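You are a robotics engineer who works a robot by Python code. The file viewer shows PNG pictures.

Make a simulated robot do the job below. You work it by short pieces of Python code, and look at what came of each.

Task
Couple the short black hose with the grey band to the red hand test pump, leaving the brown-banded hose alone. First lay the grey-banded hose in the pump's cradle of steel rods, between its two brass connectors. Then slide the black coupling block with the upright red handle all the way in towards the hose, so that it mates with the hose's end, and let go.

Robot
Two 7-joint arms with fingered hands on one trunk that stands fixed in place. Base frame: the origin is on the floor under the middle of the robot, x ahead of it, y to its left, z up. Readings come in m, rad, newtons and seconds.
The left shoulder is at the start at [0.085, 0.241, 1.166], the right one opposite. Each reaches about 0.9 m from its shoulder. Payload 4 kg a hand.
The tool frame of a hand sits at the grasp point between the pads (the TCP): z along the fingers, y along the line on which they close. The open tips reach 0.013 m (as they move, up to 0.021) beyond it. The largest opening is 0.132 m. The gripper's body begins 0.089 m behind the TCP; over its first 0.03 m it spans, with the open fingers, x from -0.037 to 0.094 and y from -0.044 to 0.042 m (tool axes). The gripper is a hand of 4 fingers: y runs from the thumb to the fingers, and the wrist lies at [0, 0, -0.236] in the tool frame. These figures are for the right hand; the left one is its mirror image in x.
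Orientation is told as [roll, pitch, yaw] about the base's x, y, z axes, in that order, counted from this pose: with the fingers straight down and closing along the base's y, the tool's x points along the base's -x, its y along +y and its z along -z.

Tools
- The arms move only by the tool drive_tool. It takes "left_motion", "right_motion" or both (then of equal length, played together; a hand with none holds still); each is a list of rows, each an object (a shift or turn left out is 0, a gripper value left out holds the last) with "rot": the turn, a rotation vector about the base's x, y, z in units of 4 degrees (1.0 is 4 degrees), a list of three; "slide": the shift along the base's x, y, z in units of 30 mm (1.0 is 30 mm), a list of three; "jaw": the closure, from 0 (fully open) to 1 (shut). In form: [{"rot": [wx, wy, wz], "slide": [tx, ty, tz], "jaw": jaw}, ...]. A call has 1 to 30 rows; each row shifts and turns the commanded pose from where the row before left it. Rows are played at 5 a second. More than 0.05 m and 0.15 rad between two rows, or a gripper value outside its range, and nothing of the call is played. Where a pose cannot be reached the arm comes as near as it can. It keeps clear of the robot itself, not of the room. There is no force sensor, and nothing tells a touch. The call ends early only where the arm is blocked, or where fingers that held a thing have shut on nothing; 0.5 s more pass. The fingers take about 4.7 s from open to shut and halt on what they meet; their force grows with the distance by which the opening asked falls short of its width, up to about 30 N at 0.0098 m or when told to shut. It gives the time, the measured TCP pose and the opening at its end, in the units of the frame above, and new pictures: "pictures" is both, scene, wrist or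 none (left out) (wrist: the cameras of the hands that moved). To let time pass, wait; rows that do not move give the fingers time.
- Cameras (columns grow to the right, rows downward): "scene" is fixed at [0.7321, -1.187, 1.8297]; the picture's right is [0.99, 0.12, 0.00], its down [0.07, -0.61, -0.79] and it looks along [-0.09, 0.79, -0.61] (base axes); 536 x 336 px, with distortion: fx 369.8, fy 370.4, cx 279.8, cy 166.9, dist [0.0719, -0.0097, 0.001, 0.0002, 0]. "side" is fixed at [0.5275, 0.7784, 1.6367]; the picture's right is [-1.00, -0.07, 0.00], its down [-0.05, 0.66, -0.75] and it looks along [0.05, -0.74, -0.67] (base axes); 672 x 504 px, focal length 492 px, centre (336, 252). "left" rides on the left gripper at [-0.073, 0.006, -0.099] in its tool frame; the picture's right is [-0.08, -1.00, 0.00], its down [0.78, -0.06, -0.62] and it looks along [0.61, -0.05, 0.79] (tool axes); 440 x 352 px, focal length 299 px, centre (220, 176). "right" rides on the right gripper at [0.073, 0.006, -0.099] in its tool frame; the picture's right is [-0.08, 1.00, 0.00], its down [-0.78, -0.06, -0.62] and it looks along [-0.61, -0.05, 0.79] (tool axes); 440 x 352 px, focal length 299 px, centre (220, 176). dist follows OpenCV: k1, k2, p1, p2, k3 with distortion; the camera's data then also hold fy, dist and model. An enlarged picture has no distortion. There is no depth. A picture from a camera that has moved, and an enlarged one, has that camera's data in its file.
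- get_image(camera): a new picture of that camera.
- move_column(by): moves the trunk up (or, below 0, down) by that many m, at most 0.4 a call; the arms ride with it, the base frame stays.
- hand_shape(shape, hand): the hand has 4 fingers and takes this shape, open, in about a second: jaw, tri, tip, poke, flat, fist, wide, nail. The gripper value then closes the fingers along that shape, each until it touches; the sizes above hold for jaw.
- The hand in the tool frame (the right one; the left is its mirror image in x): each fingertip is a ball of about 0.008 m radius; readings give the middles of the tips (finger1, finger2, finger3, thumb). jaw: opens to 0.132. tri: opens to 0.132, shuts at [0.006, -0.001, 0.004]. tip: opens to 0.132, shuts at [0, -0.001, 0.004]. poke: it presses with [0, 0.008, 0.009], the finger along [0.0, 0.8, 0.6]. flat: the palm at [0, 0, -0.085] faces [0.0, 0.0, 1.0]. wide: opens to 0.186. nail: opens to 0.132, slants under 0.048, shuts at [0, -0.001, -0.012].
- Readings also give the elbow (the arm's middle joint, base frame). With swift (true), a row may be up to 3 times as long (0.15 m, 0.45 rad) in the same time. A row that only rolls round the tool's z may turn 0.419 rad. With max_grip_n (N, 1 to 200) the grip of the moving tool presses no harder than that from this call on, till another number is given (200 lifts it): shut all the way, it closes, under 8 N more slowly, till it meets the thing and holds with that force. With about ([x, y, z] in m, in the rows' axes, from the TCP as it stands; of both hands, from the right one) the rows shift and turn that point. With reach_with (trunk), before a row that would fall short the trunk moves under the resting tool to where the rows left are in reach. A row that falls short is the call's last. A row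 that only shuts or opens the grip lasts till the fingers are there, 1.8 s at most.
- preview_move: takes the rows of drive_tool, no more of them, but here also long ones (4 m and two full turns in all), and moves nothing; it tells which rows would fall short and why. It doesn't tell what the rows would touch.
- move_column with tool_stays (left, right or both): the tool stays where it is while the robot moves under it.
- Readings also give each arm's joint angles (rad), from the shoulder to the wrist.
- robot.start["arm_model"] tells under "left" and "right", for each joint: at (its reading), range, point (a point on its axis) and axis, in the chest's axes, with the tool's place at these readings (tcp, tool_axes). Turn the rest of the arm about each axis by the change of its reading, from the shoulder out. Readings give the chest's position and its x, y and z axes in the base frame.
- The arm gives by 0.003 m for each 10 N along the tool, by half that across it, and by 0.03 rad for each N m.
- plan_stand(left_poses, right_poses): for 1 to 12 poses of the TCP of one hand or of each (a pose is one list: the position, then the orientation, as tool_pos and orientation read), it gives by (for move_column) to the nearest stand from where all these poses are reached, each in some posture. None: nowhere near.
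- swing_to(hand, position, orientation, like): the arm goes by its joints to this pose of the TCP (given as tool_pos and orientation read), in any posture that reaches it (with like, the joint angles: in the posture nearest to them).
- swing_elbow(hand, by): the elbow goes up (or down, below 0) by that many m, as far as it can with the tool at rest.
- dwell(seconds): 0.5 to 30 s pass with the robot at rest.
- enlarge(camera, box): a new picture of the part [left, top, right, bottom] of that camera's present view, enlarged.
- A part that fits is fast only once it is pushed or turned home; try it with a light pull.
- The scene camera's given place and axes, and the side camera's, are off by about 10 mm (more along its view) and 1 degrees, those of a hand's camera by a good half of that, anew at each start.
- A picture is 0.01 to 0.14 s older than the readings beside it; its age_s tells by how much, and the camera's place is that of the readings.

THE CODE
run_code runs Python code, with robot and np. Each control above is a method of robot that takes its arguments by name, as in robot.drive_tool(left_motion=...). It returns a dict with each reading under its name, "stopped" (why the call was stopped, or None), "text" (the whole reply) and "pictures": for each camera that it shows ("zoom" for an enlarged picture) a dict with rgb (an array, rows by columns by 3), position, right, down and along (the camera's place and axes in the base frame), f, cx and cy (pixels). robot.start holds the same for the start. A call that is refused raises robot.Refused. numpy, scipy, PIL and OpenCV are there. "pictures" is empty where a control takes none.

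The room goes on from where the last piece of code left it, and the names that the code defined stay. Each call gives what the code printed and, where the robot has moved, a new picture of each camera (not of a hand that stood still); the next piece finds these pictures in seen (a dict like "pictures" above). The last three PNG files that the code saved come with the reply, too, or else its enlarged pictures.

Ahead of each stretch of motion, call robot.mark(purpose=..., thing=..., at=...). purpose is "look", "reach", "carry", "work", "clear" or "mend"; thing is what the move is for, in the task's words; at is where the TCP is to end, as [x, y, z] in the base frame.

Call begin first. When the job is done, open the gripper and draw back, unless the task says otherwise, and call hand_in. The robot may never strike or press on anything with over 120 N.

Request:
begin()

```text
The code runs in /workdir/runs/start0.
clock: 0.0
left_tool_pos: [0.4391, 0.3986, 1.2293]
left_orientation: [0.0, 0.0, 0.0]
left_opening: 0.132
left_shape: jaw
left_fingertips: [[-0.0231, 0.0738, 0.0056], [-0.0002, 0.0737, 0.0049], [0.0232, 0.0728, 0.0045], [-0.0002, -0.0762, 0.0036]]
left_joint angles: [2.958, -0.251, -0.805, 1.66, 0.405, -1.44, 0.763]
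left_elbow: [0.2101, 0.1766, 1.4789]
right_tool_pos: [0.4517, -0.093, 1.2168]
right_orientation: [-0.001, 0.0, -0.001]
right_opening: 0.1319
right_shape: jaw
right_fingertips: [[0.0224, 0.074, 0.0045], [0.0, 0.074, 0.0046], [-0.0228, 0.0743, 0.0044], [-0.0005, -0.0746, 0.0036]]
right_joint angles: [2.96, 0.241, 0.742, 1.677, -0.396, -1.395, -0.812]
right_elbow: [0.2149, -0.3024, 1.4804]
trunk travel left (down, up): [-0.18, 0.171]
chest position: [0.0668, 0.0007, 1.1684]
chest axes: [[0.9906, 0.0, -0.1367], [0.0, 1.0, 0.0], [0.1367, 0.0, 0.9906]]
at 0 s; pictures: scene, right, left, side
```

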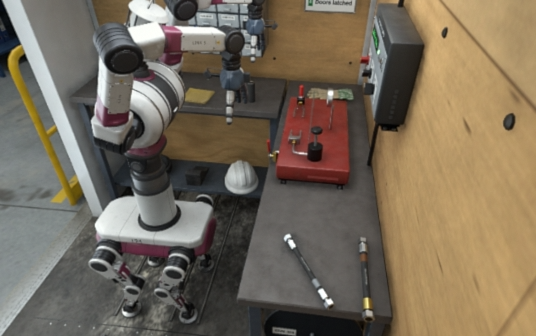

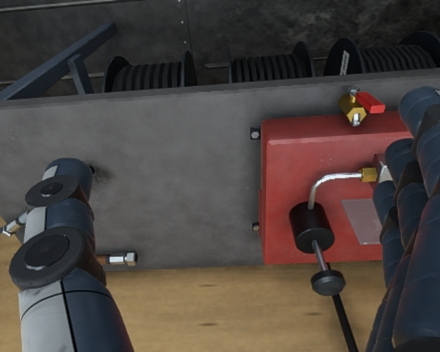

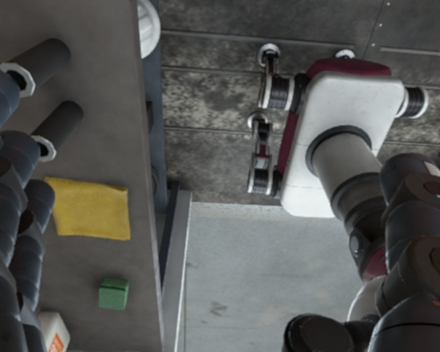

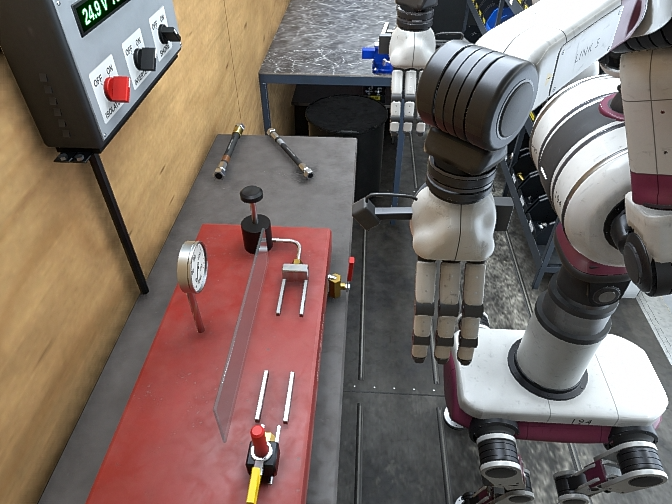

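```python
from PIL import Image
import json
print(robot.start.keys())
print(robot.start['text'])
print(robot.start['arm_model'])
Z={}
def zoom(name,cam,box):
    r=robot.enlarge(camera=cam,box=box)
    p=r['pictures']['zoom']; Z[name]=p
    Image.fromarray(p['rgb']).save(name+'.png')
    print(name,p['rgb'].shape,{k:v for k,v in p.items() if k!='rgb'})
    return p
zoom('a','side',[200,110,330,200])
zoom('b','side',[200,330,340,504])
zoom('c','side',[230,200,370,330])
```

```text
dict_keys(['stopped', 'text', 'clock', 'left_tool_pos', 'left_orientation', 'left_opening', 'left_shape', 'left_fingertips', 'left_joint angles', 'left_elbow', 'right_tool_pos', 'right_orientation', 'right_opening', 'right_shape', 'right_fingertips', 'right_joint angles', 'right_elbow', 'trunk travel left (down, up)', 'chest position', 'chest axes', 'pictures', 'arm_model'])
clock: 0.0
left_tool_pos: [0.4391, 0.3986, 1.2293]
left_orientation: [0.0, 0.0, 0.0]
left_opening: 0.132
left_shape: jaw
left_fingertips: [[-0.0231, 0.0738, 0.0056], [-0.0002, 0.0737, 0.0049], [0.0232, 0.0728, 0.0045], [-0.0002, -0.0762, 0.0036]]
left_joint angles: [2.958, -0.251, -0.805, 1.66, 0.405, -1.44, 0.763]
left_elbow: [0.2101, 0.1766, 1.4789]
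right_tool_pos: [0.4517, -0.093, 1.2168]
right_orientation: [-0.001, 0.0, -0.001]
right_opening: 0.1319
right_shape: jaw
right_fingertips: [[0.0224, 0.074, 0.0045], [0.0, 0.074, 0.0046], [-0.0228, 0.0743, 0.0044], [-0.0005, -0.0746, 0.0036]]
right_joint angles: [2.96, 0.241, 0.742, 1.677, -0.396, -1.395, -0.812]
right_elbow: [0.2149, -0.3024, 1.4804]
trunk travel left (down, up): [-0.18, 0.171]
chest position: [0.0668, 0.0007, 1.1684]
chest axes: [[0.9906, 0.0, -0.1367], [0.0, 1.0, 0.0], [0.1367, 0.0, 0.9906]]
{'left': {'at': [2.95833, -0.25063, -0.80442, 1.65963, 0.40439, -1.44025, 0.76219], 'range': [[-1.15192, 2.96706], [-0.40143, 2.56563], [-2.56563, 2.56563], [0.03491, 2.51327], [-2.86234, 2.86234], [-2.00713, 2.00713], [-3.00197, 3.00197]], 'point': [[0.02, 0.1702, 0.0], [0.02, 0.2412, 0.0], [0.0382, 0.2157, 0.0981], [0.1023, 0.1773, 0.3284], [0.1801, 0.2444, 0.3538], [0.3301, 0.3989, 0.3462], [0.3376, 0.3989, 0.2917]], 'axis': [[0.0, -1.0, 0.0], [-0.9833, 0.0, 0.1822], [-0.1765, 0.248, -0.9526], [-0.6771, 0.6718, 0.3003], [-0.6959, -0.7172, 0.0355], [0.7166, -0.6904, 0.0989], [-0.1367, 0.0, 0.9906]], 'slides': [False, False, False, False, False, False, False], 'tcp': [0.3624, 0.3989, 0.1121], 'tool_axes': [[-0.9906, -0.0001, -0.1367], [-0.0001, 1.0, 0.0], [0.1367, 0.0, -0.9906]]}, 'right': {'at': [2.95955, 0.24155, 0.74211, 1.67726, -0.39584, -1.39452, -0.81105], 'range': [[-1.15192, 2.96706], [-0.40143, 2.56563], [-2.56563, 2.56563], [0.03491, 2.51327], [-2.86234, 2.86234], [-2.00713, 2.00713], [-3.00197, 3.00197]], 'point': [[0.02, -0.1702, 0.0], [0.02, -0.2412, 0.0], [0.0381, -0.2658, 0.0983], [0.1033, -0.3033, 0.3285], [0.1852, -0.2397, 0.3498], [0.3427, -0.0937, 0.3334], [0.3502, -0.0937, 0.2789]], 'axis': [[0.0, -1.0, 0.0], [0.9835, 0.0, -0.1811], [0.1758, -0.2393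, 0.9549], [-0.6328, 0.7156, 0.2958], [0.7312, 0.678, -0.076], [0.6822, -0.7251, 0.0941], [0.1368, 0.0001, -0.9906]], 'slides': [False, False, False, False, False, False, False], 'tcp': [0.375, -0.0937, 0.0993], 'tool_axes': [[-0.9906, 0.0002, -0.1368], [0.0001, 1.0, 0.0001], [0.1368, 0.0001, -0.9906]]}}
a (504, 672, 3) {'position': array([0.5275, 0.7784, 1.6367]), 'right': array([-0.9977, -0.0682,  0.    ]), 'down': array([-0.0453,  0.6636, -0.7467]), 'along': array([ 0.0509, -0.745 , -0.6652]), 'f': 2542.8, 'cx': 703.0, 'cy': 753.4, 'age_s': 0.047}
b (504, 672, 3) {'position': array([0.5275, 0.7784, 1.6367]), 'right': array([-0.9977, -0.0682,  0.    ]), 'down': array([-0.0453,  0.6636, -0.7467]), 'along': array([ 0.0509, -0.745 , -0.6652]), 'f': 1424.9, 'cx': 527.2, 'cy': -225.9, 'age_s': 0.047}
c (504, 672, 3) {'position': array([0.5275, 0.7784, 1.6367]), 'right': array([-0.9977, -0.0682,  0.    ]), 'down': array([-0.0453,  0.6636, -0.7467]), 'along': array([ 0.0509, -0.745 , -0.6652]), 'f': 1907.1, 'cx': 475.6, 'cy': 201.6, 'age_s': 0.047}
at 0 s; pictures: a.png, b.png, c.png
```

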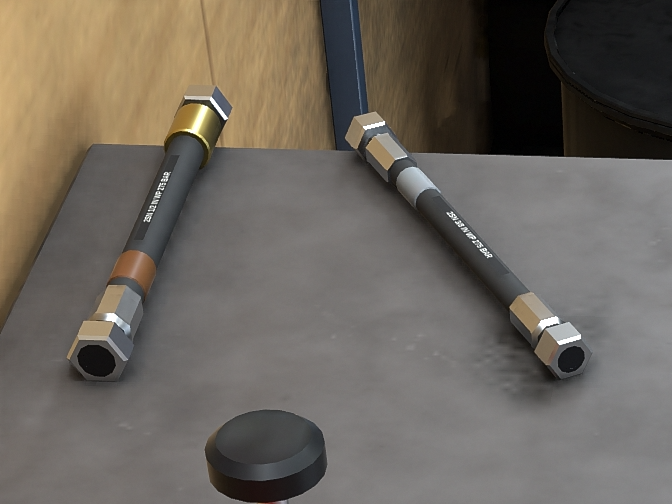

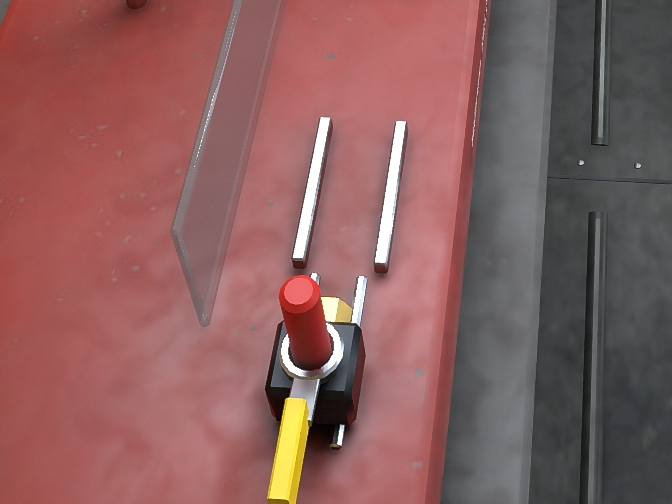

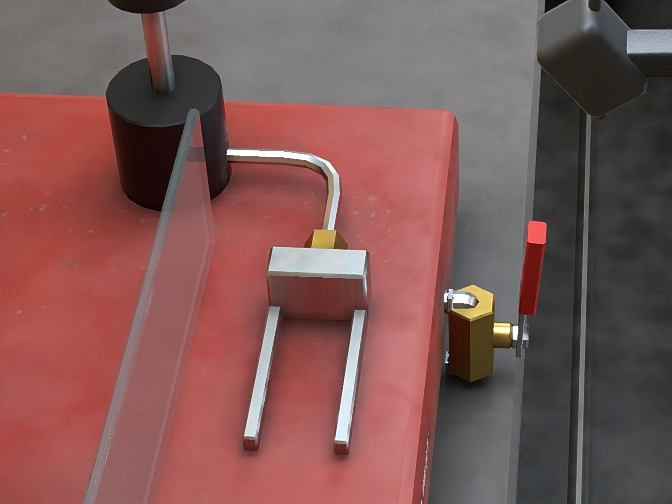

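```python
zoom('d','scene',[270,220,390,330])
zoom('e','scene',[265,75,355,135])
zoom('f','scene',[260,120,355,195])
```

```text
d (332, 536, 3) {'position': array([ 0.7321, -1.187 ,  1.8297]), 'right': array([0.9928, 0.1194, 0.    ]), 'down': array([ 0.073 , -0.6072, -0.7912]), 'along': array([-0.0945,  0.7855, -0.6116]), 'f': 1136.5, 'cx': 114.9, 'cy': -161.5, 'age_s': 0.056}
e (332, 536, 3) {'position': array([ 0.7321, -1.187 ,  1.8297]), 'right': array([0.9928, 0.1194, 0.    ]), 'down': array([ 0.073 , -0.6072, -0.7912]), 'along': array([-0.0945,  0.7855, -0.6116]), 'f': 2057.7, 'cx': 100.4, 'cy': 508.6, 'age_s': 0.056}
f (332, 536, 3) {'position': array([ 0.7321, -1.187 ,  1.8297]), 'right': array([0.9928, 0.1194, 0.    ]), 'down': array([ 0.073 , -0.6072, -0.7912]), 'along': array([-0.0945,  0.7855, -0.6116]), 'f': 1640.4, 'cx': 145.5, 'cy': 207.5, 'age_s': 0.056}
at 0 s; pictures: d.png, e.png, f.png
```

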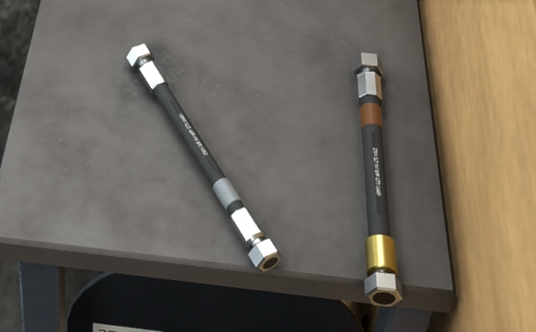

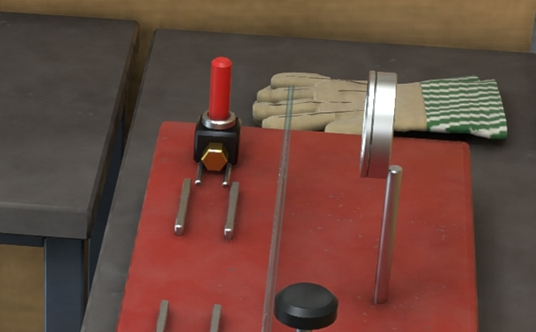

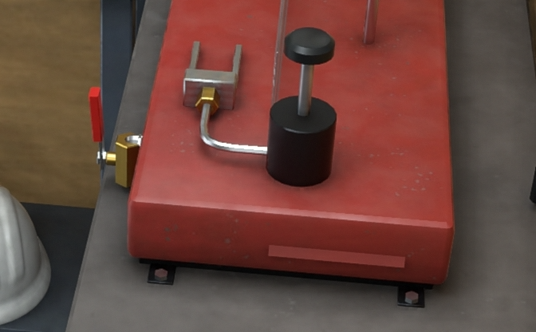

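```python
zoom('g','side',[225,410,315,504])
zoom('h','right',[300,80,440,260])
zoom('i','scene',[280,80,325,130])
```

```text
g (504, 672, 3) {'position': array([0.5275, 0.7784, 1.6367]), 'right': array([-0.9977, -0.0682,  0.    ]), 'down': array([-0.0453,  0.6636, -0.7467]), 'along': array([ 0.0509, -0.745 , -0.6652]), 'f': 2637.5, 'cx': 689.9, 'cy': -847.1, 'age_s': 0.047}
h (352, 440, 3) {'position': array([ 0.3768, -0.0874,  1.3129]), 'right': array([7.850e-02, 9.969e-01, 3.000e-04]), 'down': array([ 0.7854, -0.062 ,  0.6159]), 'along': array([ 0.614 , -0.0482, -0.7879]), 'f': 584.9, 'cx': 9.8, 'cy': 187.7, 'age_s': 0.047}
i (332, 536, 3) {'position': array([ 0.7321, -1.187 ,  1.8297]), 'right': array([0.9928, 0.1194, 0.    ]), 'down': array([ 0.073 , -0.6072, -0.7912]), 'along': array([-0.0945,  0.7855, -0.6116]), 'f': 2468.6, 'cx': 116.8, 'cy': 577.3, 'age_s': 0.056}
at 0 s; pictures: g.png, h.png, i.png
```

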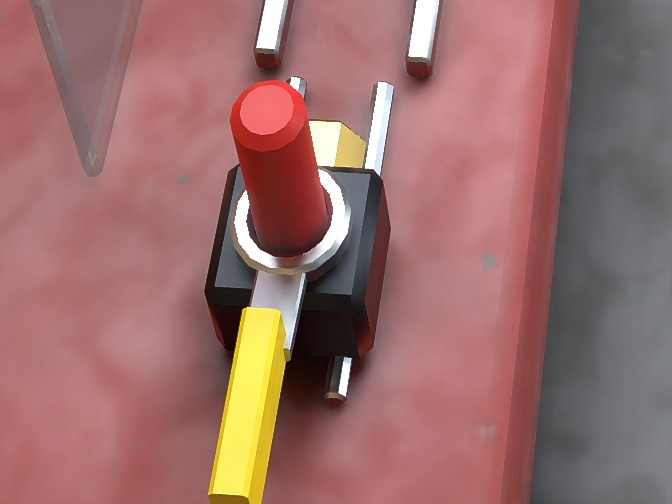

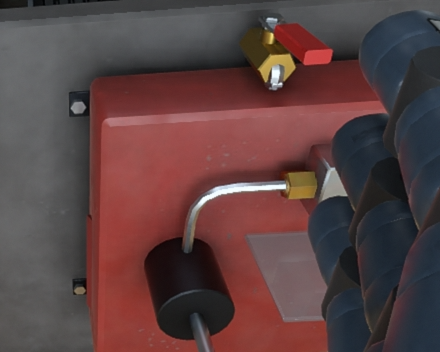

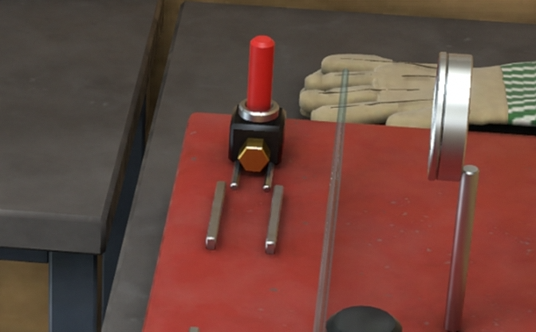

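```python
np.set_printoptions(precision=4,suppress=True)
def ray(p,u,v):
    d=np.array(p['along'])+np.array(p['right'])*(u-p['cx'])/p['f']+np.array(p['down'])*(v-p['cy'])/p['f']
    return np.array(p['position'],float),d/np.linalg.norm(d)
def tri(*obs):
    A=np.zeros((3,3));b=np.zeros(3);R=[]
    for n,u,v in obs:
        o,d=ray(Z[n],u,v);M=np.eye(3)-np.outer(d,d);A+=M;b+=M@o;R.append((o,M))
    x=np.linalg.solve(A,b)
    return x,[round(float(np.linalg.norm(M@(x-o))),4) for o,M in R]
def onz(n,u,v,z):
    o,d=ray(Z[n],u,v);return o+d*(z-o[2])/d[2]
def proj(n,x):
    p=Z[n];d=np.array(x)-p['position'];a=d@p['along']
    return np.array([p['cx']+p['f']*(d@p['right'])/a,p['cy']+p['f']*(d@p['down'])/a])
P={
'nutA(+y)':(('a',563,349),('d',138,55)),
'nutB(-y)':(('a',367,133),('d',264,254)),
'band':(('a',417,187),('d',226,192)),
'brownband':(('a',133,273),('d',371,113)),
'brownnut+':(('a',100,350),('d',370,64)),
'brownnut-':(('a',207,108),('d',383,289)),
'rod -x, -y end':(('b',401,122),('i',211,238)),
'rod +x, -y end':(('b',326,118),('i',271,242)),
'rod -x, +y end':(('b',381,262),('i',220,182)),
'rod +x, +y end':(('b',300,258),('i',279,186)),
'rod2 -x,+y end':(('c',342,441),('f',196,42)),
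'rod2 +x,+y end':(('c',251,436),('f',239,45)),
'handle top':(('g',266,108),('i',262,40)),
'knob top':(('a',266,438),('f',310,39)),
'fix top -x-y':(('c',366,251),('f',186,79)),
'fix top +x-y':(('c',272,247),('f',235,82)),
'fix top -x+y':(('c',364,275),('f',188,70)),
'fix top +x+y':(('c',269,271),('f',236,73)),
'rail -x end':(('g',384,84),('i',234,185)),
'rail +x end':(('g',297,80),('i',268,187)),
'valve':(('c',537,225),('f',95,90),('h',318,52)),
}
for k,o in P.items(): print(k,*tri(*o))
```

```text
nutA(+y) [ 0.6692 -0.3651  0.8994] [0.0109, 0.0109]
nutB(-y) [ 0.8092 -0.5871  0.9011] [0.0129, 0.0129]
band [ 0.771  -0.5259  0.901 ] [0.0117, 0.0117]
brownband [ 0.9121 -0.4147  0.9033] [0.0105, 0.0105]
brownnut+ [ 0.9148 -0.3448  0.8984] [0.0096, 0.0096]
brownnut- [ 0.9125 -0.6089  0.9015] [0.0112, 0.0112]
rod -x, -y end [0.6233 0.3196 0.9633] [0.0061, 0.0061]
rod +x, -y end [0.6653 0.3199 0.9631] [0.0062, 0.0062]
rod -x, +y end [0.6223 0.4036 0.9618] [0.0061, 0.0061]
rod +x, +y end [0.6647 0.4041 0.9613] [0.0057, 0.0057]
rod2 -x,+y end [0.6227 0.1967 0.9653] [0.0066, 0.0066]
rod2 +x,+y end [0.6653 0.1969 0.9653] [0.0065, 0.0065]
handle top [0.6448 0.4661 1.0453] [0.0057, 0.0057]
knob top [0.7357 0.0077 1.0948] [0.0072, 0.0072]
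fix top -x-y [0.6225 0.0929 0.9889] [0.0063, 0.0063]
fix top +x-y [0.6688 0.0938 0.9891] [0.0069, 0.0069]
fix top -x+y [0.6222 0.1094 0.9883] [0.0058, 0.0058]
fix top +x+y [0.6682 0.1103 0.9884] [0.0066, 0.0066]
rail -x end [0.6319 0.4098 0.9566] [0.0059, 0.0059]
rail +x end [0.6564 0.4103 0.9565] [0.0057, 0.0057]
valve [0.5392 0.0745 0.9904] [0.0064, 0.0092, 0.0075]
at 0 s; pictures: none, as the robot has not moved
```

```python
from scipy.spatial.transform import Rotation as Rot
R0=np.diag([-1.,1,-1])
def Rtool(o): return Rot.from_euler('xyz',o).as_matrix()@R0
def tips(r,h):
    return np.array(r[h+'_tool_pos'])+(Rtool(r[h+'_orientation'])@np.array(r[h+'_fingertips']).T).T
S=robot.start
TL=tips(S,'left');TR=tips(S,'right');print(TL,TR)
zoom('j','side',[395,290,495,375])
zoom('k','side',[370,85,450,145])
zoom('l','scene',[200,30,290,135])
for n in 'jkl':
    print(n,[proj(n,t).round(1) for t in TL],[proj(n,t).round(1) for t in TR])
```

```text
[[0.4622 0.4724 1.2237]
 [0.4393 0.4723 1.2244]
 [0.4159 0.4714 1.2248]
 [0.4393 0.3224 1.2257]] [[ 0.4294 -0.019   1.2122]
 [ 0.4518 -0.019   1.2121]
 [ 0.4746 -0.0187  1.2123]
 [ 0.4521 -0.1676  1.2133]]
j (504, 672, 3) {'position': array([0.5275, 0.7784, 1.6367]), 'right': array([-0.9977, -0.0682,  0.    ]), 'down': array([-0.0453,  0.6636, -0.7467]), 'along': array([ 0.0509, -0.745 , -0.6652]), 'f': 2916.8, 'cx': -310.3, 'cy': -225.3, 'age_s': 0.047}
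k (504, 672, 3) {'position': array([0.5275, 0.7784, 1.6367]), 'right': array([-0.9977, -0.0682,  0.    ]), 'down': array([-0.0453,  0.6636, -0.7467]), 'along': array([ 0.0509, -0.745 , -0.6652]), 'f': 4132.1, 'cx': -285.6, 'cy': 1402.8, 'age_s': 0.047}
l (332, 536, 3) {'position': array([ 0.7321, -1.187 ,  1.8297]), 'right': array([0.9928, 0.1194, 0.    ]), 'down': array([ 0.073 , -0.6072, -0.7912]), 'along': array([-0.0945,  0.7855, -0.6116]), 'f': 1182.5, 'cx': 378.8, 'cy': 433.4, 'age_s': 0.056}
j [array([192.1, 407.2]), array([327.6, 411.8]), array([466. , 413.8]), array([ 260.5, -185.6])] [array([ 199.4, -920.7]), array([ 124. , -922.9]), array([  47.6, -925.6]), array([  104.4, -1140.1])]
k [array([ 426.2, 2298.8]), array([ 618.1, 2305.3]), array([ 814.1, 2308.1]), array([ 523. , 1459.1])] [array([436.5, 417.7]), array([329.7, 414.6]), array([221.4, 410.8]), array([302. , 106.8])]
l [array([330.2,  52.2]), array([314.5,  51.1]), array([298.3,  50.4]), array([296.3,  89.7])] [array([234.9, 216.5]), array([254.6, 217.7]), array([274.7, 218.6]), array([225.4, 284.4])]
at 0 s; pictures: j.png, k.png, l.png
```

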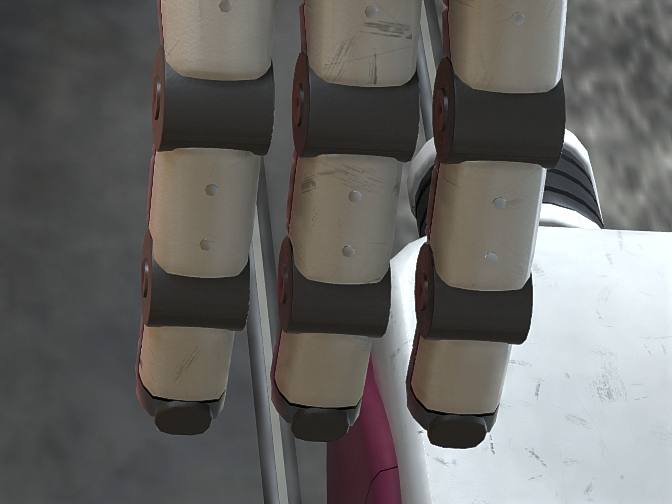

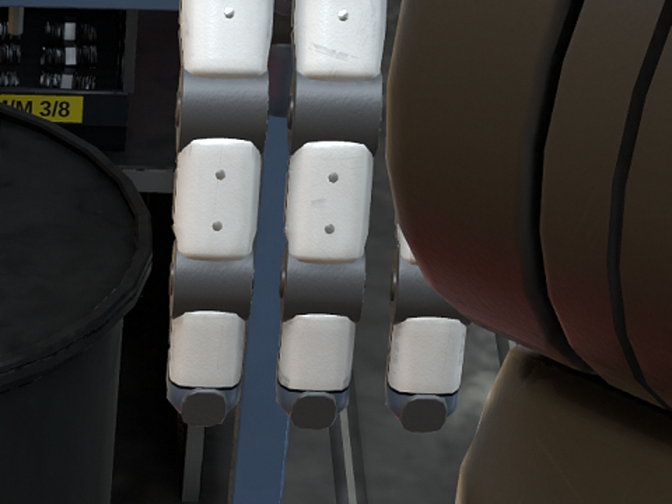

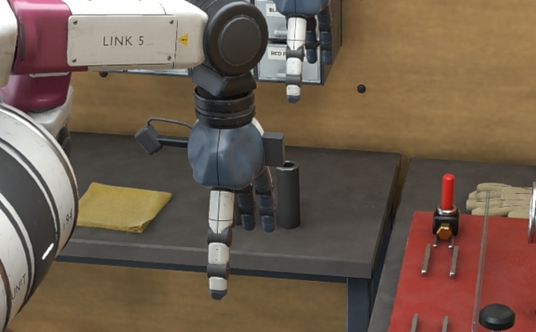

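```python
zoom('m','right',[0,180,160,300])
zoom('n','right',[235,80,395,310])
zoom('o','scene',[218,40,268,130])
```

```text
m (352, 440, 3) {'position': array([ 0.3768, -0.0874,  1.3129]), 'right': array([0.0785, 0.9969, 0.0003]), 'down': array([ 0.7854, -0.062 ,  0.6159]), 'along': array([ 0.614 , -0.0482, -0.7879]), 'f': 822.6, 'cx': 605.0, 'cy': 0.0, 'age_s': 0.047}
n (352, 440, 3) {'position': array([ 0.3768, -0.0874,  1.3129]), 'right': array([0.0785, 0.9969, 0.0003]), 'down': array([ 0.7854, -0.062 ,  0.6159]), 'along': array([ 0.614 , -0.0482, -0.7879]), 'f': 457.8, 'cx': 103.3, 'cy': 146.9, 'age_s': 0.047}
o (332, 536, 3) {'position': array([ 0.7321, -1.187 ,  1.8297]), 'right': array([0.9928, 0.1194, 0.    ]), 'down': array([ 0.073 , -0.6072, -0.7912]), 'along': array([-0.0945,  0.7855, -0.6116]), 'f': 1378.6, 'cx': 404.6, 'cy': 468.9, 'age_s': 0.056}
at 0 s; pictures: m.png, n.png, o.png
```

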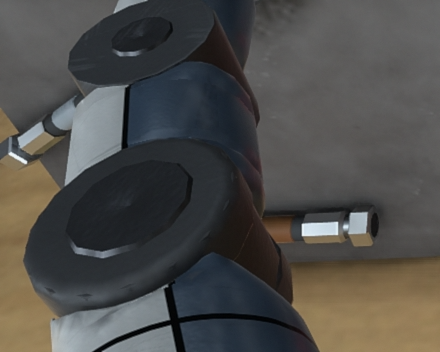

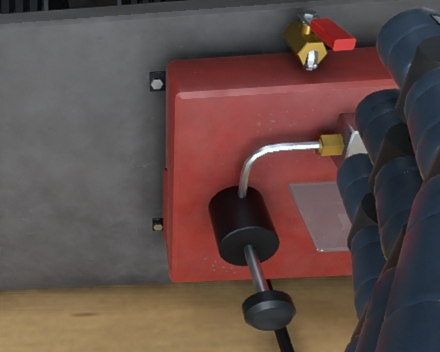

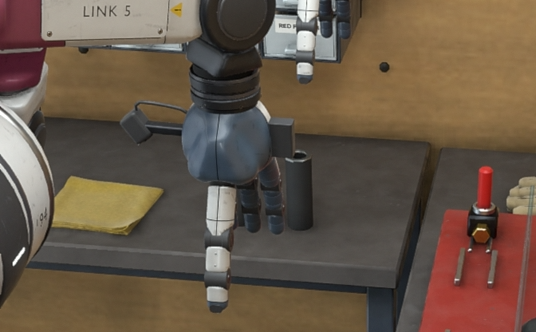

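```python
from scipy.optimize import least_squares
CAM={'a':'side','b':'side','c':'side','d':'scene','e':'scene','f':'scene','g':'side','h':'right','i':'scene','j':'side','k':'side','l':'scene','m':'right','n':'right','o':'scene'}
def zoom(name,cam,box,scale=1):
    r=robot.enlarge(camera=cam,box=box)
    p=r['pictures']['zoom']; Z[name]=p; CAM[name]=cam
    im=Image.fromarray(p['rgb'])
    if scale!=1:
        im=im.resize((int(im.width*scale),int(im.height*scale)),Image.LANCZOS)
        p=dict(p);p['f']*=scale;p['cx']*=scale;p['cy']*=scale;p['rgb']=np.array(im);Z[name]=p
    im.save(name+'.png')
    return p
cams=['scene','side','right','left']
COR={c:np.zeros(6) for c in cams}
def campose(n,cor=None):
    p=Z[n];c=(cor or COR)[CAM[n]]
    R=np.array([p['right'],p['down'],p['along']]).T
    U,_,V=np.linalg.svd(R);R=U@V
    return np.array(p['position'])+R@c[:3],R@Rot.from_rotvec(c[3:]).as_matrix()
def proj(n,x,cor=None):
    o,R=campose(n,cor);d=R.T@(np.array(x)-o);p=Z[n]
    return np.array([p['cx']+p['f']*d[0]/d[2],p['cy']+p['f']*d[1]/d[2]])
def rayn(n,u,v):
    o,R=campose(n);p=Z[n];d=R@np.array([(u-p['cx'])/p['f'],(v-p['cy'])/p['f'],1]);return o,d/np.linalg.norm(d)
def tri(*obs):
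    A=np.zeros((3,3));b=np.zeros(3);L=[]
    for n,u,v in obs:
        o,d=rayn(n,u,v);M=np.eye(3)-np.outer(d,d);A+=M;b+=M@o;L.append((o,M))
    x=np.linalg.solve(A,b)
    return x,[round(float(np.linalg.norm(M@(x-o))),4) for o,M in L]
def onax(n,u,v,val,ax=2):
    o,d=rayn(n,u,v);return o+d*(val-o[ax])/d[ax]
onz=onax
K=[(TL[0],('j',183,394)),(TL[1],('j',319,400)),(TL[2],('j',454,406)),
   (TR[2],('k',204,394)),(TR[1],('k',313,397)),(TR[0],('k',423,400)),
   (TR[3],('o',217,302)),(TL[3],('o',305,75)),(TR[1],('o',252,224)),(TR[2],('o',276,226)),(TL[1],('o',326,31)),(TL[0],('o',344,33))]
P['knob top']=(('a',266,438),('f',310,39),('n',270,315))
P['nutB(-y)']=(('a',367,133),('d',264,254),('m',12,155))
P['brownnut+']=(('a',100,350),('d',370,64),('m',361,226))
P['bolt1']=(('f',161,271),('n',157,84))
P['bolt2']=(('f',412,295),('n',157,227))
P['brassfix']=(('c',325,243),('f',207,99),('h',301,185))
def BA(verbose=True):
    keys=list(P);X0=np.concatenate([np.concatenate([COR[c] for c in cams])]+[tri(*P[k])[0] for k in keys])
    def res(X):
        cor={c:X[6*i:6*i+6] for i,c in enumerate(cams)};r=[]
        for c in cams:
            s=1 if c in('scene','side') else .55
            r+=list(cor[c]/(s*np.array([.007,.007,.012,.011,.011,.011])))
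        def e(x,ob,sig):
            n,u,v=ob;o,R=campose(n,cor);dist=np.linalg.norm(x-o)
            return list((proj(n,x,cor)-[u,v])/Z[n]['f']*dist/np.hypot(sig,.0008*dist))
        for x,ob in K: r+=e(x,ob,.002)
        for i,k in enumerate(keys):
            for ob in P[k]: r+=e(X[24+3*i:27+3*i],ob,.0007)
        return np.array(r)
    s=least_squares(res,X0,loss='soft_l1',f_scale=2,x_scale=0.01)
    for i,c in enumerate(cams): COR[c]=s.x[6*i:6*i+6]
    print(COR,s.cost)
    if verbose:
        for k in keys: print(k,*tri(*P[k]))
        for x,ob in K: print(ob,(proj(ob[0],x)-ob[1:]).round(1))
BA()
```

```text
{'scene': array([ 0.0034,  0.0017,  0.0129,  0.0094,  0.0049, -0.0152]), 'side': array([ 0.0001,  0.0024,  0.0039, -0.0001,  0.0046,  0.0035]), 'right': array([-0.0046,  0.0022, -0.0026,  0.    , -0.0055, -0.0028]), 'left': array([ 0.,  0.,  0., -0., -0.,  0.])} 15.239807303360255
nutA(+y) [ 0.6704 -0.3521  0.9041] [0.001, 0.001]
nutB(-y) [ 0.8093 -0.5736  0.9061] [0.0015, 0.0016, 0.0002]
band [ 0.7713 -0.5128  0.906 ] [0.0007, 0.0007]
brownband [ 0.9109 -0.4027  0.9105] [0.0005, 0.0005]
brownnut+ [ 0.9133 -0.3342  0.9061] [0.001, 0.0017, 0.0012]
brownnut- [ 0.9113 -0.5959  0.9079] [0.0005, 0.0005]
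rod -x, -y end [0.6241 0.3284 0.9739] [0.0002, 0.0002]
rod +x, -y end [0.6655 0.3286 0.9742] [0.0001, 0.0001]
rod -x, +y end [0.6231 0.4112 0.9737] [0.0006, 0.0006]
rod +x, +y end [0.6649 0.4116 0.9736] [0.0002, 0.0002]
rod2 -x,+y end [0.6236 0.2069 0.9742] [0.0002, 0.0002]
rod2 +x,+y end [0.6657 0.2069 0.9746] [0.0002, 0.0002]
handle top [0.6445 0.473  1.0573] [0.0007, 0.0007]
knob top [0.7345 0.0186 1.1004] [0.0003, 0.0005, 0.0007]
fix top -x-y [0.6233 0.104  0.9963] [0.0004, 0.0004]
fix top +x-y [0.669  0.1047 0.9969] [0.0002, 0.0002]
fix top -x+y [0.623  0.1204 0.9958] [0.0009, 0.0009]
fix top +x+y [0.6684 0.121  0.9964] [0.0004, 0.0004]
rail -x end [0.6326 0.4173 0.9688] [0.0002, 0.0002]
rail +x end [0.6567 0.4177 0.9689] [0.0002, 0.0002]
valve [0.5412 0.0767 0.9932] [0.0006, 0.0014, 0.0009]
bolt1 [ 0.6222 -0.0582  0.8983] [0.0009, 0.0009]
bolt2 [ 0.8428 -0.0598  0.8983] [0.0006, 0.0006]
brassfix [0.6453 0.0903 0.9869] [0.0005, 0.0014, 0.0014]
('j', 183, 394) [1.2 1.7]
('j', 319, 400) [ 1.6 -0.3]
('j', 454, 406) [ 5.7 -4.9]
('k', 204, 394) [-3.3 -0.5]
('k', 313, 397) [-3.7 -0. ]
('k', 423, 400) [-6.5 -0.1]
('o', 217, 302) [-1.2 -0.4]
('o', 305, 75) [-0.9  0.8]
('o', 252, 224) [-0.   0.1]
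('o', 276, 226) [-0.4 -0.5]
('o', 326, 31) [0.4 0.4]
('o', 344, 33) [0.9 0. ]
at 0 s; pictures: none, as the robot has not moved
```

```python
zoom('p','side',[150,200,350,470]);zoom('q','scene',[270,75,360,175],2)
zoom('r','scene',[330,0,440,140],2)
d=np.radians
for yp,yq in((-58,-90),(122,90)):
    for poses in ([[0.74,-0.463,0.905,0,0,d(yp)]],[[0.645,0.265,0.98,0,0,d(yq)]],[[0.74,-0.463,0.905,0,0,d(yp)],[0.645,0.265,0.98,0,0,d(yq)]]):
        try: print(yp,len(poses),robot.plan_stand(right_poses=poses)['text'])
        except Exception as e: print(e)
```

```text
-58 1 by: None
-58 1 by: None
-58 2 by: None
122 1 by: None
122 1 by: None
122 2 by: None
at 0 s; pictures: scene, side, p.png, q.png, r.png
```

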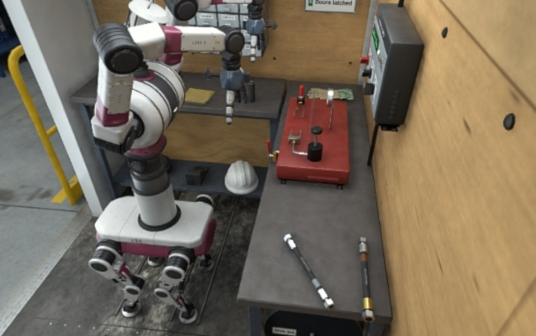

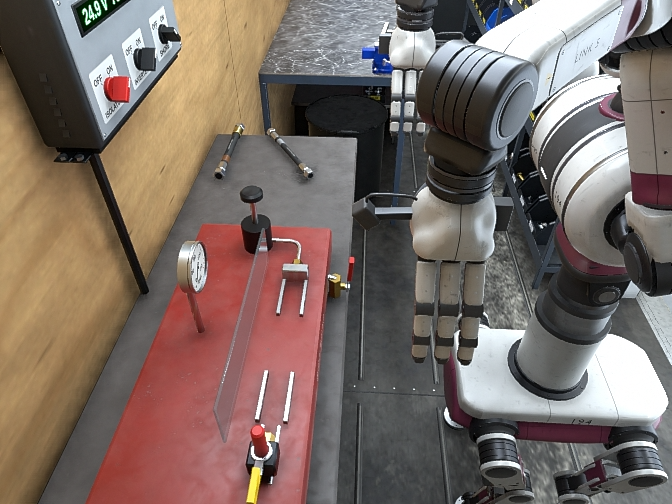

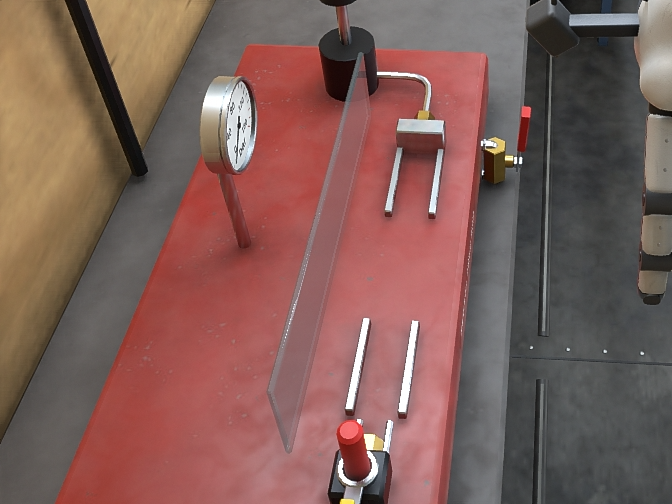

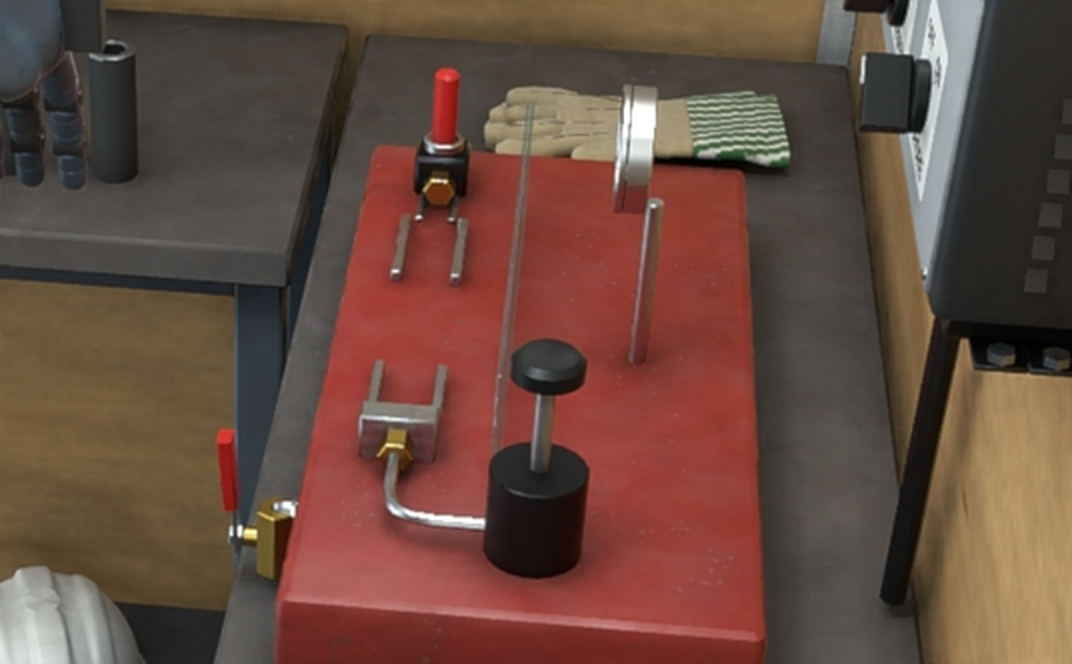

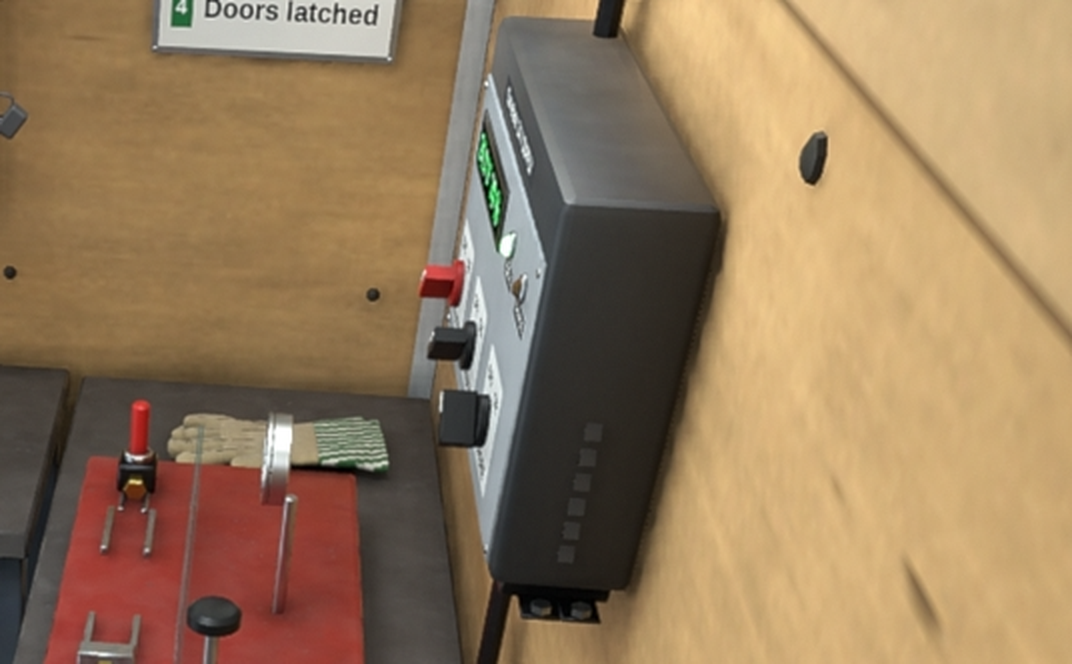

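```python
print('guard top +y',tri(('p',270,391),('q',531,104)))
gx=tri(('p',270,391),('q',531,104))[0][0]
for uv in((360,54),(289,450),(369,120)): print(onax('p',*uv,gx,0))
print('gauge foot',tri(('p',243,243),('q',637,359)))
print('gauge ctr',tri(('p',229,125),('q',635,148)))
print('pump corner',tri(('p',486,55),('q',286,597)),tri(('p',248,46),('q',758,631)))
Z['s0']=robot.start['pictures']['side'];CAM['s0']='side'
print('red switch',tri(('s0',118,89),('r',438,282)),'black',tri(('s0',168,34),('r',460,418)))
print('block brass face',onax('i',254,157,0.6445,0),onax('g',330,121,0.996,2))
for z in (0.98,0.983,0.986): print(z,onax('i',254,157,z))
print('block top corners',tri(('g',372,172),('i',234,123)),tri(('g',237,168),('i',280,126)))
print('brass top',tri(('g',340,121),('i',246,145)))
print('hose ends',onax('a',570,358,0.905),onax('d',269,262,0.905))
AM=robot.start['arm_model']
def fk(h,q,chest=None):
    m=AM[h];R=np.eye(3);t=np.zeros(3);pts=[]
    for i in range(7):
        p=np.array(m['point'][i]);a=np.array(m['axis'][i]);a=a/np.linalg.norm(a)
        pts.append(R@p+t)
        Ri=Rot.from_rotvec(a*(q[i]-m['at'][i])).as_matrix()
        t=R@(p-Ri@p)+t;R=R@Ri
    cp,ca=chest or (np.array(S['chest position']),np.array(S['chest axes']).T)
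    return cp+ca@(R@m['tcp']+t),ca@R@np.array(m['tool_axes']).T,[cp+ca@p for p in pts]
print(fk('right',S['right_joint angles']))
```

```text
guard top +y (array([0.7065, 0.4445, 1.0509]), [0.0005, 0.0005])
[0.7065 0.0789 1.0588]
[0.7065 0.444  0.966 ]
[0.7065 0.0763 0.9666]
gauge foot (array([0.7939, 0.2484, 0.9664]), [0.0014, 0.0014])
gauge ctr (array([0.7774, 0.2495, 1.1186]), [0.0008, 0.0008])
pump corner (array([ 0.5932, -0.0439,  0.9636]), [0.0024, 0.0024]) (array([ 0.867 , -0.0399,  0.9663]), [0.0009, 0.0009])
red switch (array([0.8787, 0.1164, 1.3359]), [0.0034, 0.0034]) black (array([ 0.8803, -0.1163,  1.3369]), [0.0038, 0.0038])
block brass face [0.6445 0.4388 0.9812] [0.6408 0.4431 0.996 ]
0.98 [0.6444 0.4412 0.98  ]
0.983 [0.6447 0.4354 0.983 ]
0.986 [0.645  0.4296 0.986 ]
block top corners (array([0.6276, 0.4571, 0.998 ]), [0.0, 0.0]) (array([0.6615, 0.458 , 0.9978]), [0.0004, 0.0004])
brass top (array([0.6387, 0.4398, 0.99  ]), [0.0006, 0.0006])
hose ends [ 0.6667 -0.3424  0.905 ] [ 0.8124 -0.5808  0.905 ]
(array([ 0.4518, -0.093 ,  1.2157]), array([[-1.    , -0.0008,  0.0005],
       [-0.0008,  1.    , -0.0007],
       [-0.0005, -0.0008, -1.    ]]), [array([ 0.0866, -0.1695,  1.1657]), array([ 0.0866, -0.2405,  1.1657]), array([ 0.1179, -0.265 ,  1.2606]), array([ 0.2139, -0.3024,  1.4798]), array([ 0.2979, -0.2388,  1.4897]), array([ 0.4517, -0.0928,  1.452 ]), array([ 0.4517, -0.0929,  1.397 ])])
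at 0 s; pictures: none, as the robot has not moved
```

```python
def Rgrip(yaw,th,ph):
    # yaw: hose axis turned from +y; th: lean about the hose axis (tips away from the robot); ph: lean along the hose (tips to +y)
    return Rot.from_euler('z',yaw,degrees=True).as_matrix()@Rot.from_euler('y',-th,degrees=True).as_matrix()@Rot.from_euler('x',ph,degrees=True).as_matrix()@Rtool([0,0,-np.pi/2])
FL=np.diag([-1.,-1,1])
def ori(R): return list(Rot.from_matrix(R@R0.T).as_euler('xyz'))
def ps(h,*poses):
    r=robot.plan_stand(**{h+'_poses':[[float(v) for v in list(p)+ori(R)] for p,R in poses]});return r['by']
import time;t=time.time()
for x in (0.66,0.68,0.70,0.71,0.72,0.73):
    print('vert',x,ps('right',([x,-0.463,0.908],Rgrip(32,0,0))))
print(time.time()-t)
for th,ph in((10,0),(15,0),(20,0),(5,-5),(10,-5),(10,-10)):
    print('pick',th,ph,ps('right',([0.74,-0.463,0.908],Rgrip(32,th,ph))),ps('right',([0.74,-0.463,0.908],Rgrip(32,th,ph)@FL)))
for th,ph in((25,0),(30,0),(35,0),(40,0),(45,0),(25,10),(30,10),(15,20),(20,20),(10,30)):
    print('place',th,ph,ps('right',([0.645,0.25,0.985],Rgrip(0,th,ph))),ps('right',([0.645,0.25,0.985],Rgrip(0,th,ph)@FL)))
print(time.time()-t)
```

```text
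vert 0.66 -0.1
vert 0.68 -0.1
vert 0.7 -0.1
vert 0.71 -0.1
vert 0.72 -0.1
vert 0.73 -0.1
0.9237849712371826
pick 10 0 -0.1 -0.1
pick 15 0 -0.1 -0.1
pick 20 0 -0.1 -0.1
pick 5 -5 -0.1 -0.1
pick 10 -5 -0.1 -0.1
pick 10 -10 -0.1 -0.1
place 25 0 None None
place 30 0 None None
place 35 0 None None
place 40 0 None None
place 45 0 None None
place 25 10 None None
place 30 10 None None
place 15 20 None None
place 20 20 None -0.1
place 10 30 None -0.1
6.024486780166626
at 0 s; pictures: scene, side
```

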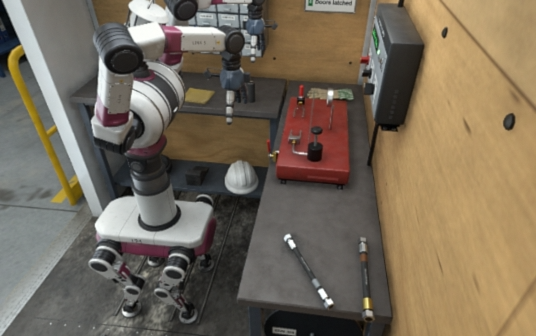

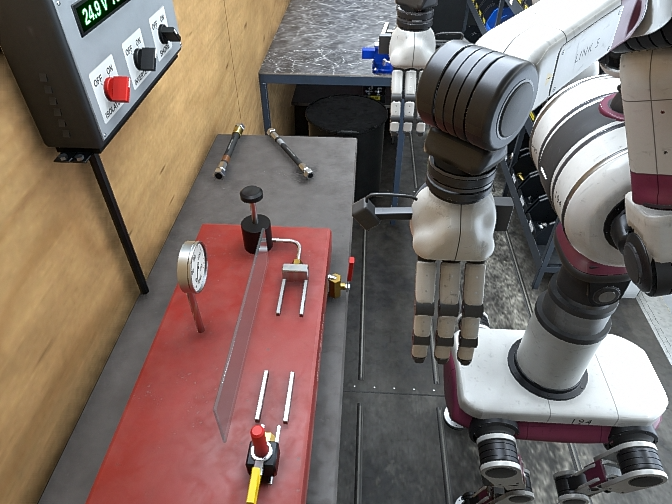

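```python
for z in (0.80,0.908,1.0):
    print(z,[(x,ps('right',([x,-0.24,z],Rgrip(32,0,0)))) for x in np.arange(0.62,0.84,0.02).round(2).tolist()])
def rows_between(p0,Ra,p1,Rb,n=1,jaw=None):
    rv=Rot.from_matrix(Rb@Ra.T).as_rotvec()
    r={'rot':(np.degrees(rv)/4/n).tolist(),'slide':((np.array(p1)-p0)/0.03/n).tolist()}
    if jaw is not None:r['jaw']=jaw
    return [dict(r) for _ in range(n)]
p0=np.array(S['right_tool_pos']);Ra=Rtool(S['right_orientation'])
print(robot.preview_move(right_motion=rows_between(p0,Ra,[0.716,-0.425,0.91],Rgrip(32,0,-15),4))['text'])
print(robot.preview_move(right_motion=rows_between(p0,Ra,[0.645,0.22,0.985],Rgrip(0,13,15)@FL,4))['text'])
```

```text
0.8 [(0.62, -0.1), (0.64, -0.1), (0.66, -0.1), (0.68, -0.1), (0.7, -0.1), (0.72, -0.1), (0.74, -0.1), (0.76, -0.1), (0.78, -0.1), (0.8, None), (0.82, None)]
0.908 [(0.62, 0.0), (0.64, -0.1), (0.66, -0.1), (0.68, -0.1), (0.7, -0.1), (0.72, -0.1), (0.74, -0.1), (0.76, -0.1), (0.78, None), (0.8, None), (0.82, None)]
1.0 [(0.62, -0.1), (0.64, -0.1), (0.66, -0.1), (0.68, -0.1), (0.7, -0.1), (0.72, -0.1), (0.74, -0.1), (0.76, None), (0.78, None), (0.8, None), (0.82, None)]
every row is in reach
right fingertips at the last pose, as now bent (base frame): [[0.767, -0.369, 0.898], [0.778, -0.387, 0.904], [0.79, -0.406, 0.91], [0.652, -0.466, 0.905]]
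right hand would fall short: row 4 (row 4: the arm would meet the robot's body; short by 0.036 m and 0.14 rad; the last pose is in reach with the trunk moved by -0.1 m; with reach_with the robot looks for a place from which the rows are in reach)
right fingertips at the last pose, as now bent (base frame): [[0.574, 0.198, 0.957], [0.573, 0.22, 0.963], [0.571, 0.243, 0.968], [0.718, 0.22, 0.997]]
at 0 s; pictures: scene, side
```

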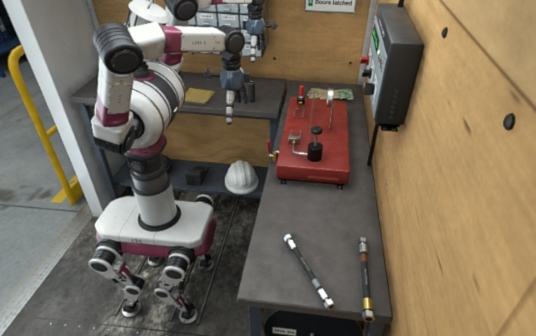

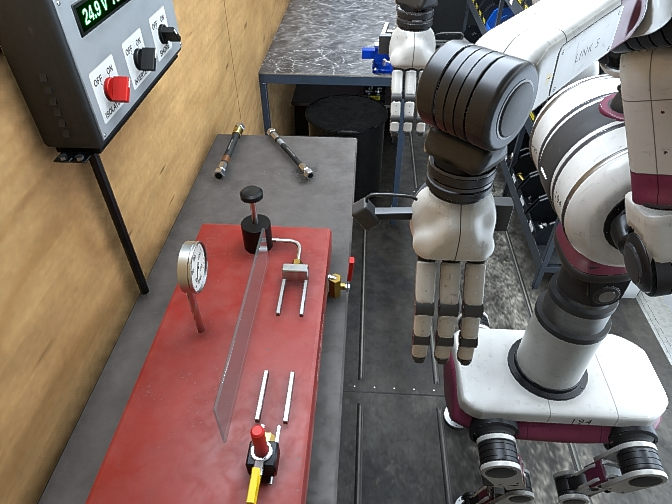

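```python
t=time.time()
for y in (0.22,0.235,0.25,0.265):
    out=[]
    for ph in (0,5,10,15,20,25):
        best=None
        for th in (0,5,10,14,18,22,26,30):
            w=np.array([0.645,y,0.985])-0.236*Rgrip(0,th,ph)[:,2]
            lim=0.13+0.3175+np.sqrt(max(0,0.325**2-(w[1]+0.1)**2))
            if w[0]>lim: continue
            if ps('right',([0.645,y,0.985],Rgrip(0,th,ph)@FL)) is not None: best=(th,w.round(3).tolist());break
        out.append((ph,best))
    print(y,out)
print(time.time()-t)
print('left vertical',ps('left',([0.645,0.265,0.98],Rgrip(0,0,0))),ps('left',([0.645,0.265,0.98],Rgrip(0,0,0)@FL)))
```

```text
0.22 [(0, None), (5, None), (10, (26, [0.543, 0.179, 1.194])), (15, (14, [0.59, 0.159, 1.206])), (20, (5, [0.626, 0.139, 1.206])), (25, (0, [0.645, 0.12, 1.199]))]
0.235 [(0, None), (5, None), (10, None), (15, (22, [0.56, 0.174, 1.196])), (20, (10, [0.606, 0.154, 1.203])), (25, (5, [0.626, 0.135, 1.198]))]
0.25 [(0, None), (5, None), (10, None), (15, None), (20, (18, [0.576, 0.169, 1.196])), (25, (10, [0.608, 0.15, 1.196]))]
0.265 [(0, None), (5, None), (10, None), (15, None), (20, None), (25, (18, [0.579, 0.165, 1.188]))]
8.912121534347534
left vertical 0.0 -0.1
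at 0 s; pictures: scene, side
```

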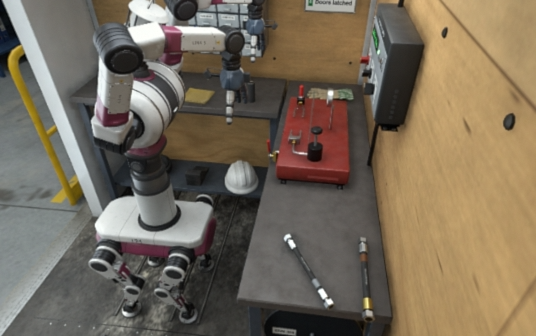

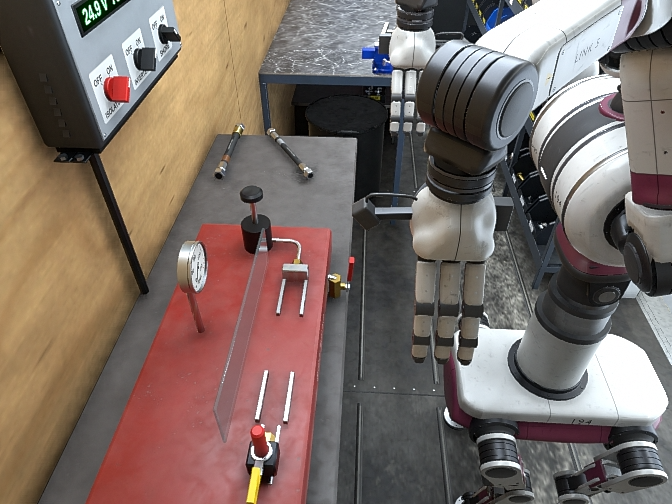

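```python
zoom('t','side',[250,115,334,187],1.5);zoom('u','scene',[275,228,345,312],2.5)
zoom('v','side',[255,250,339,322],1.5)
```

```text
at 0 s; pictures: t.png, u.png, v.png
```

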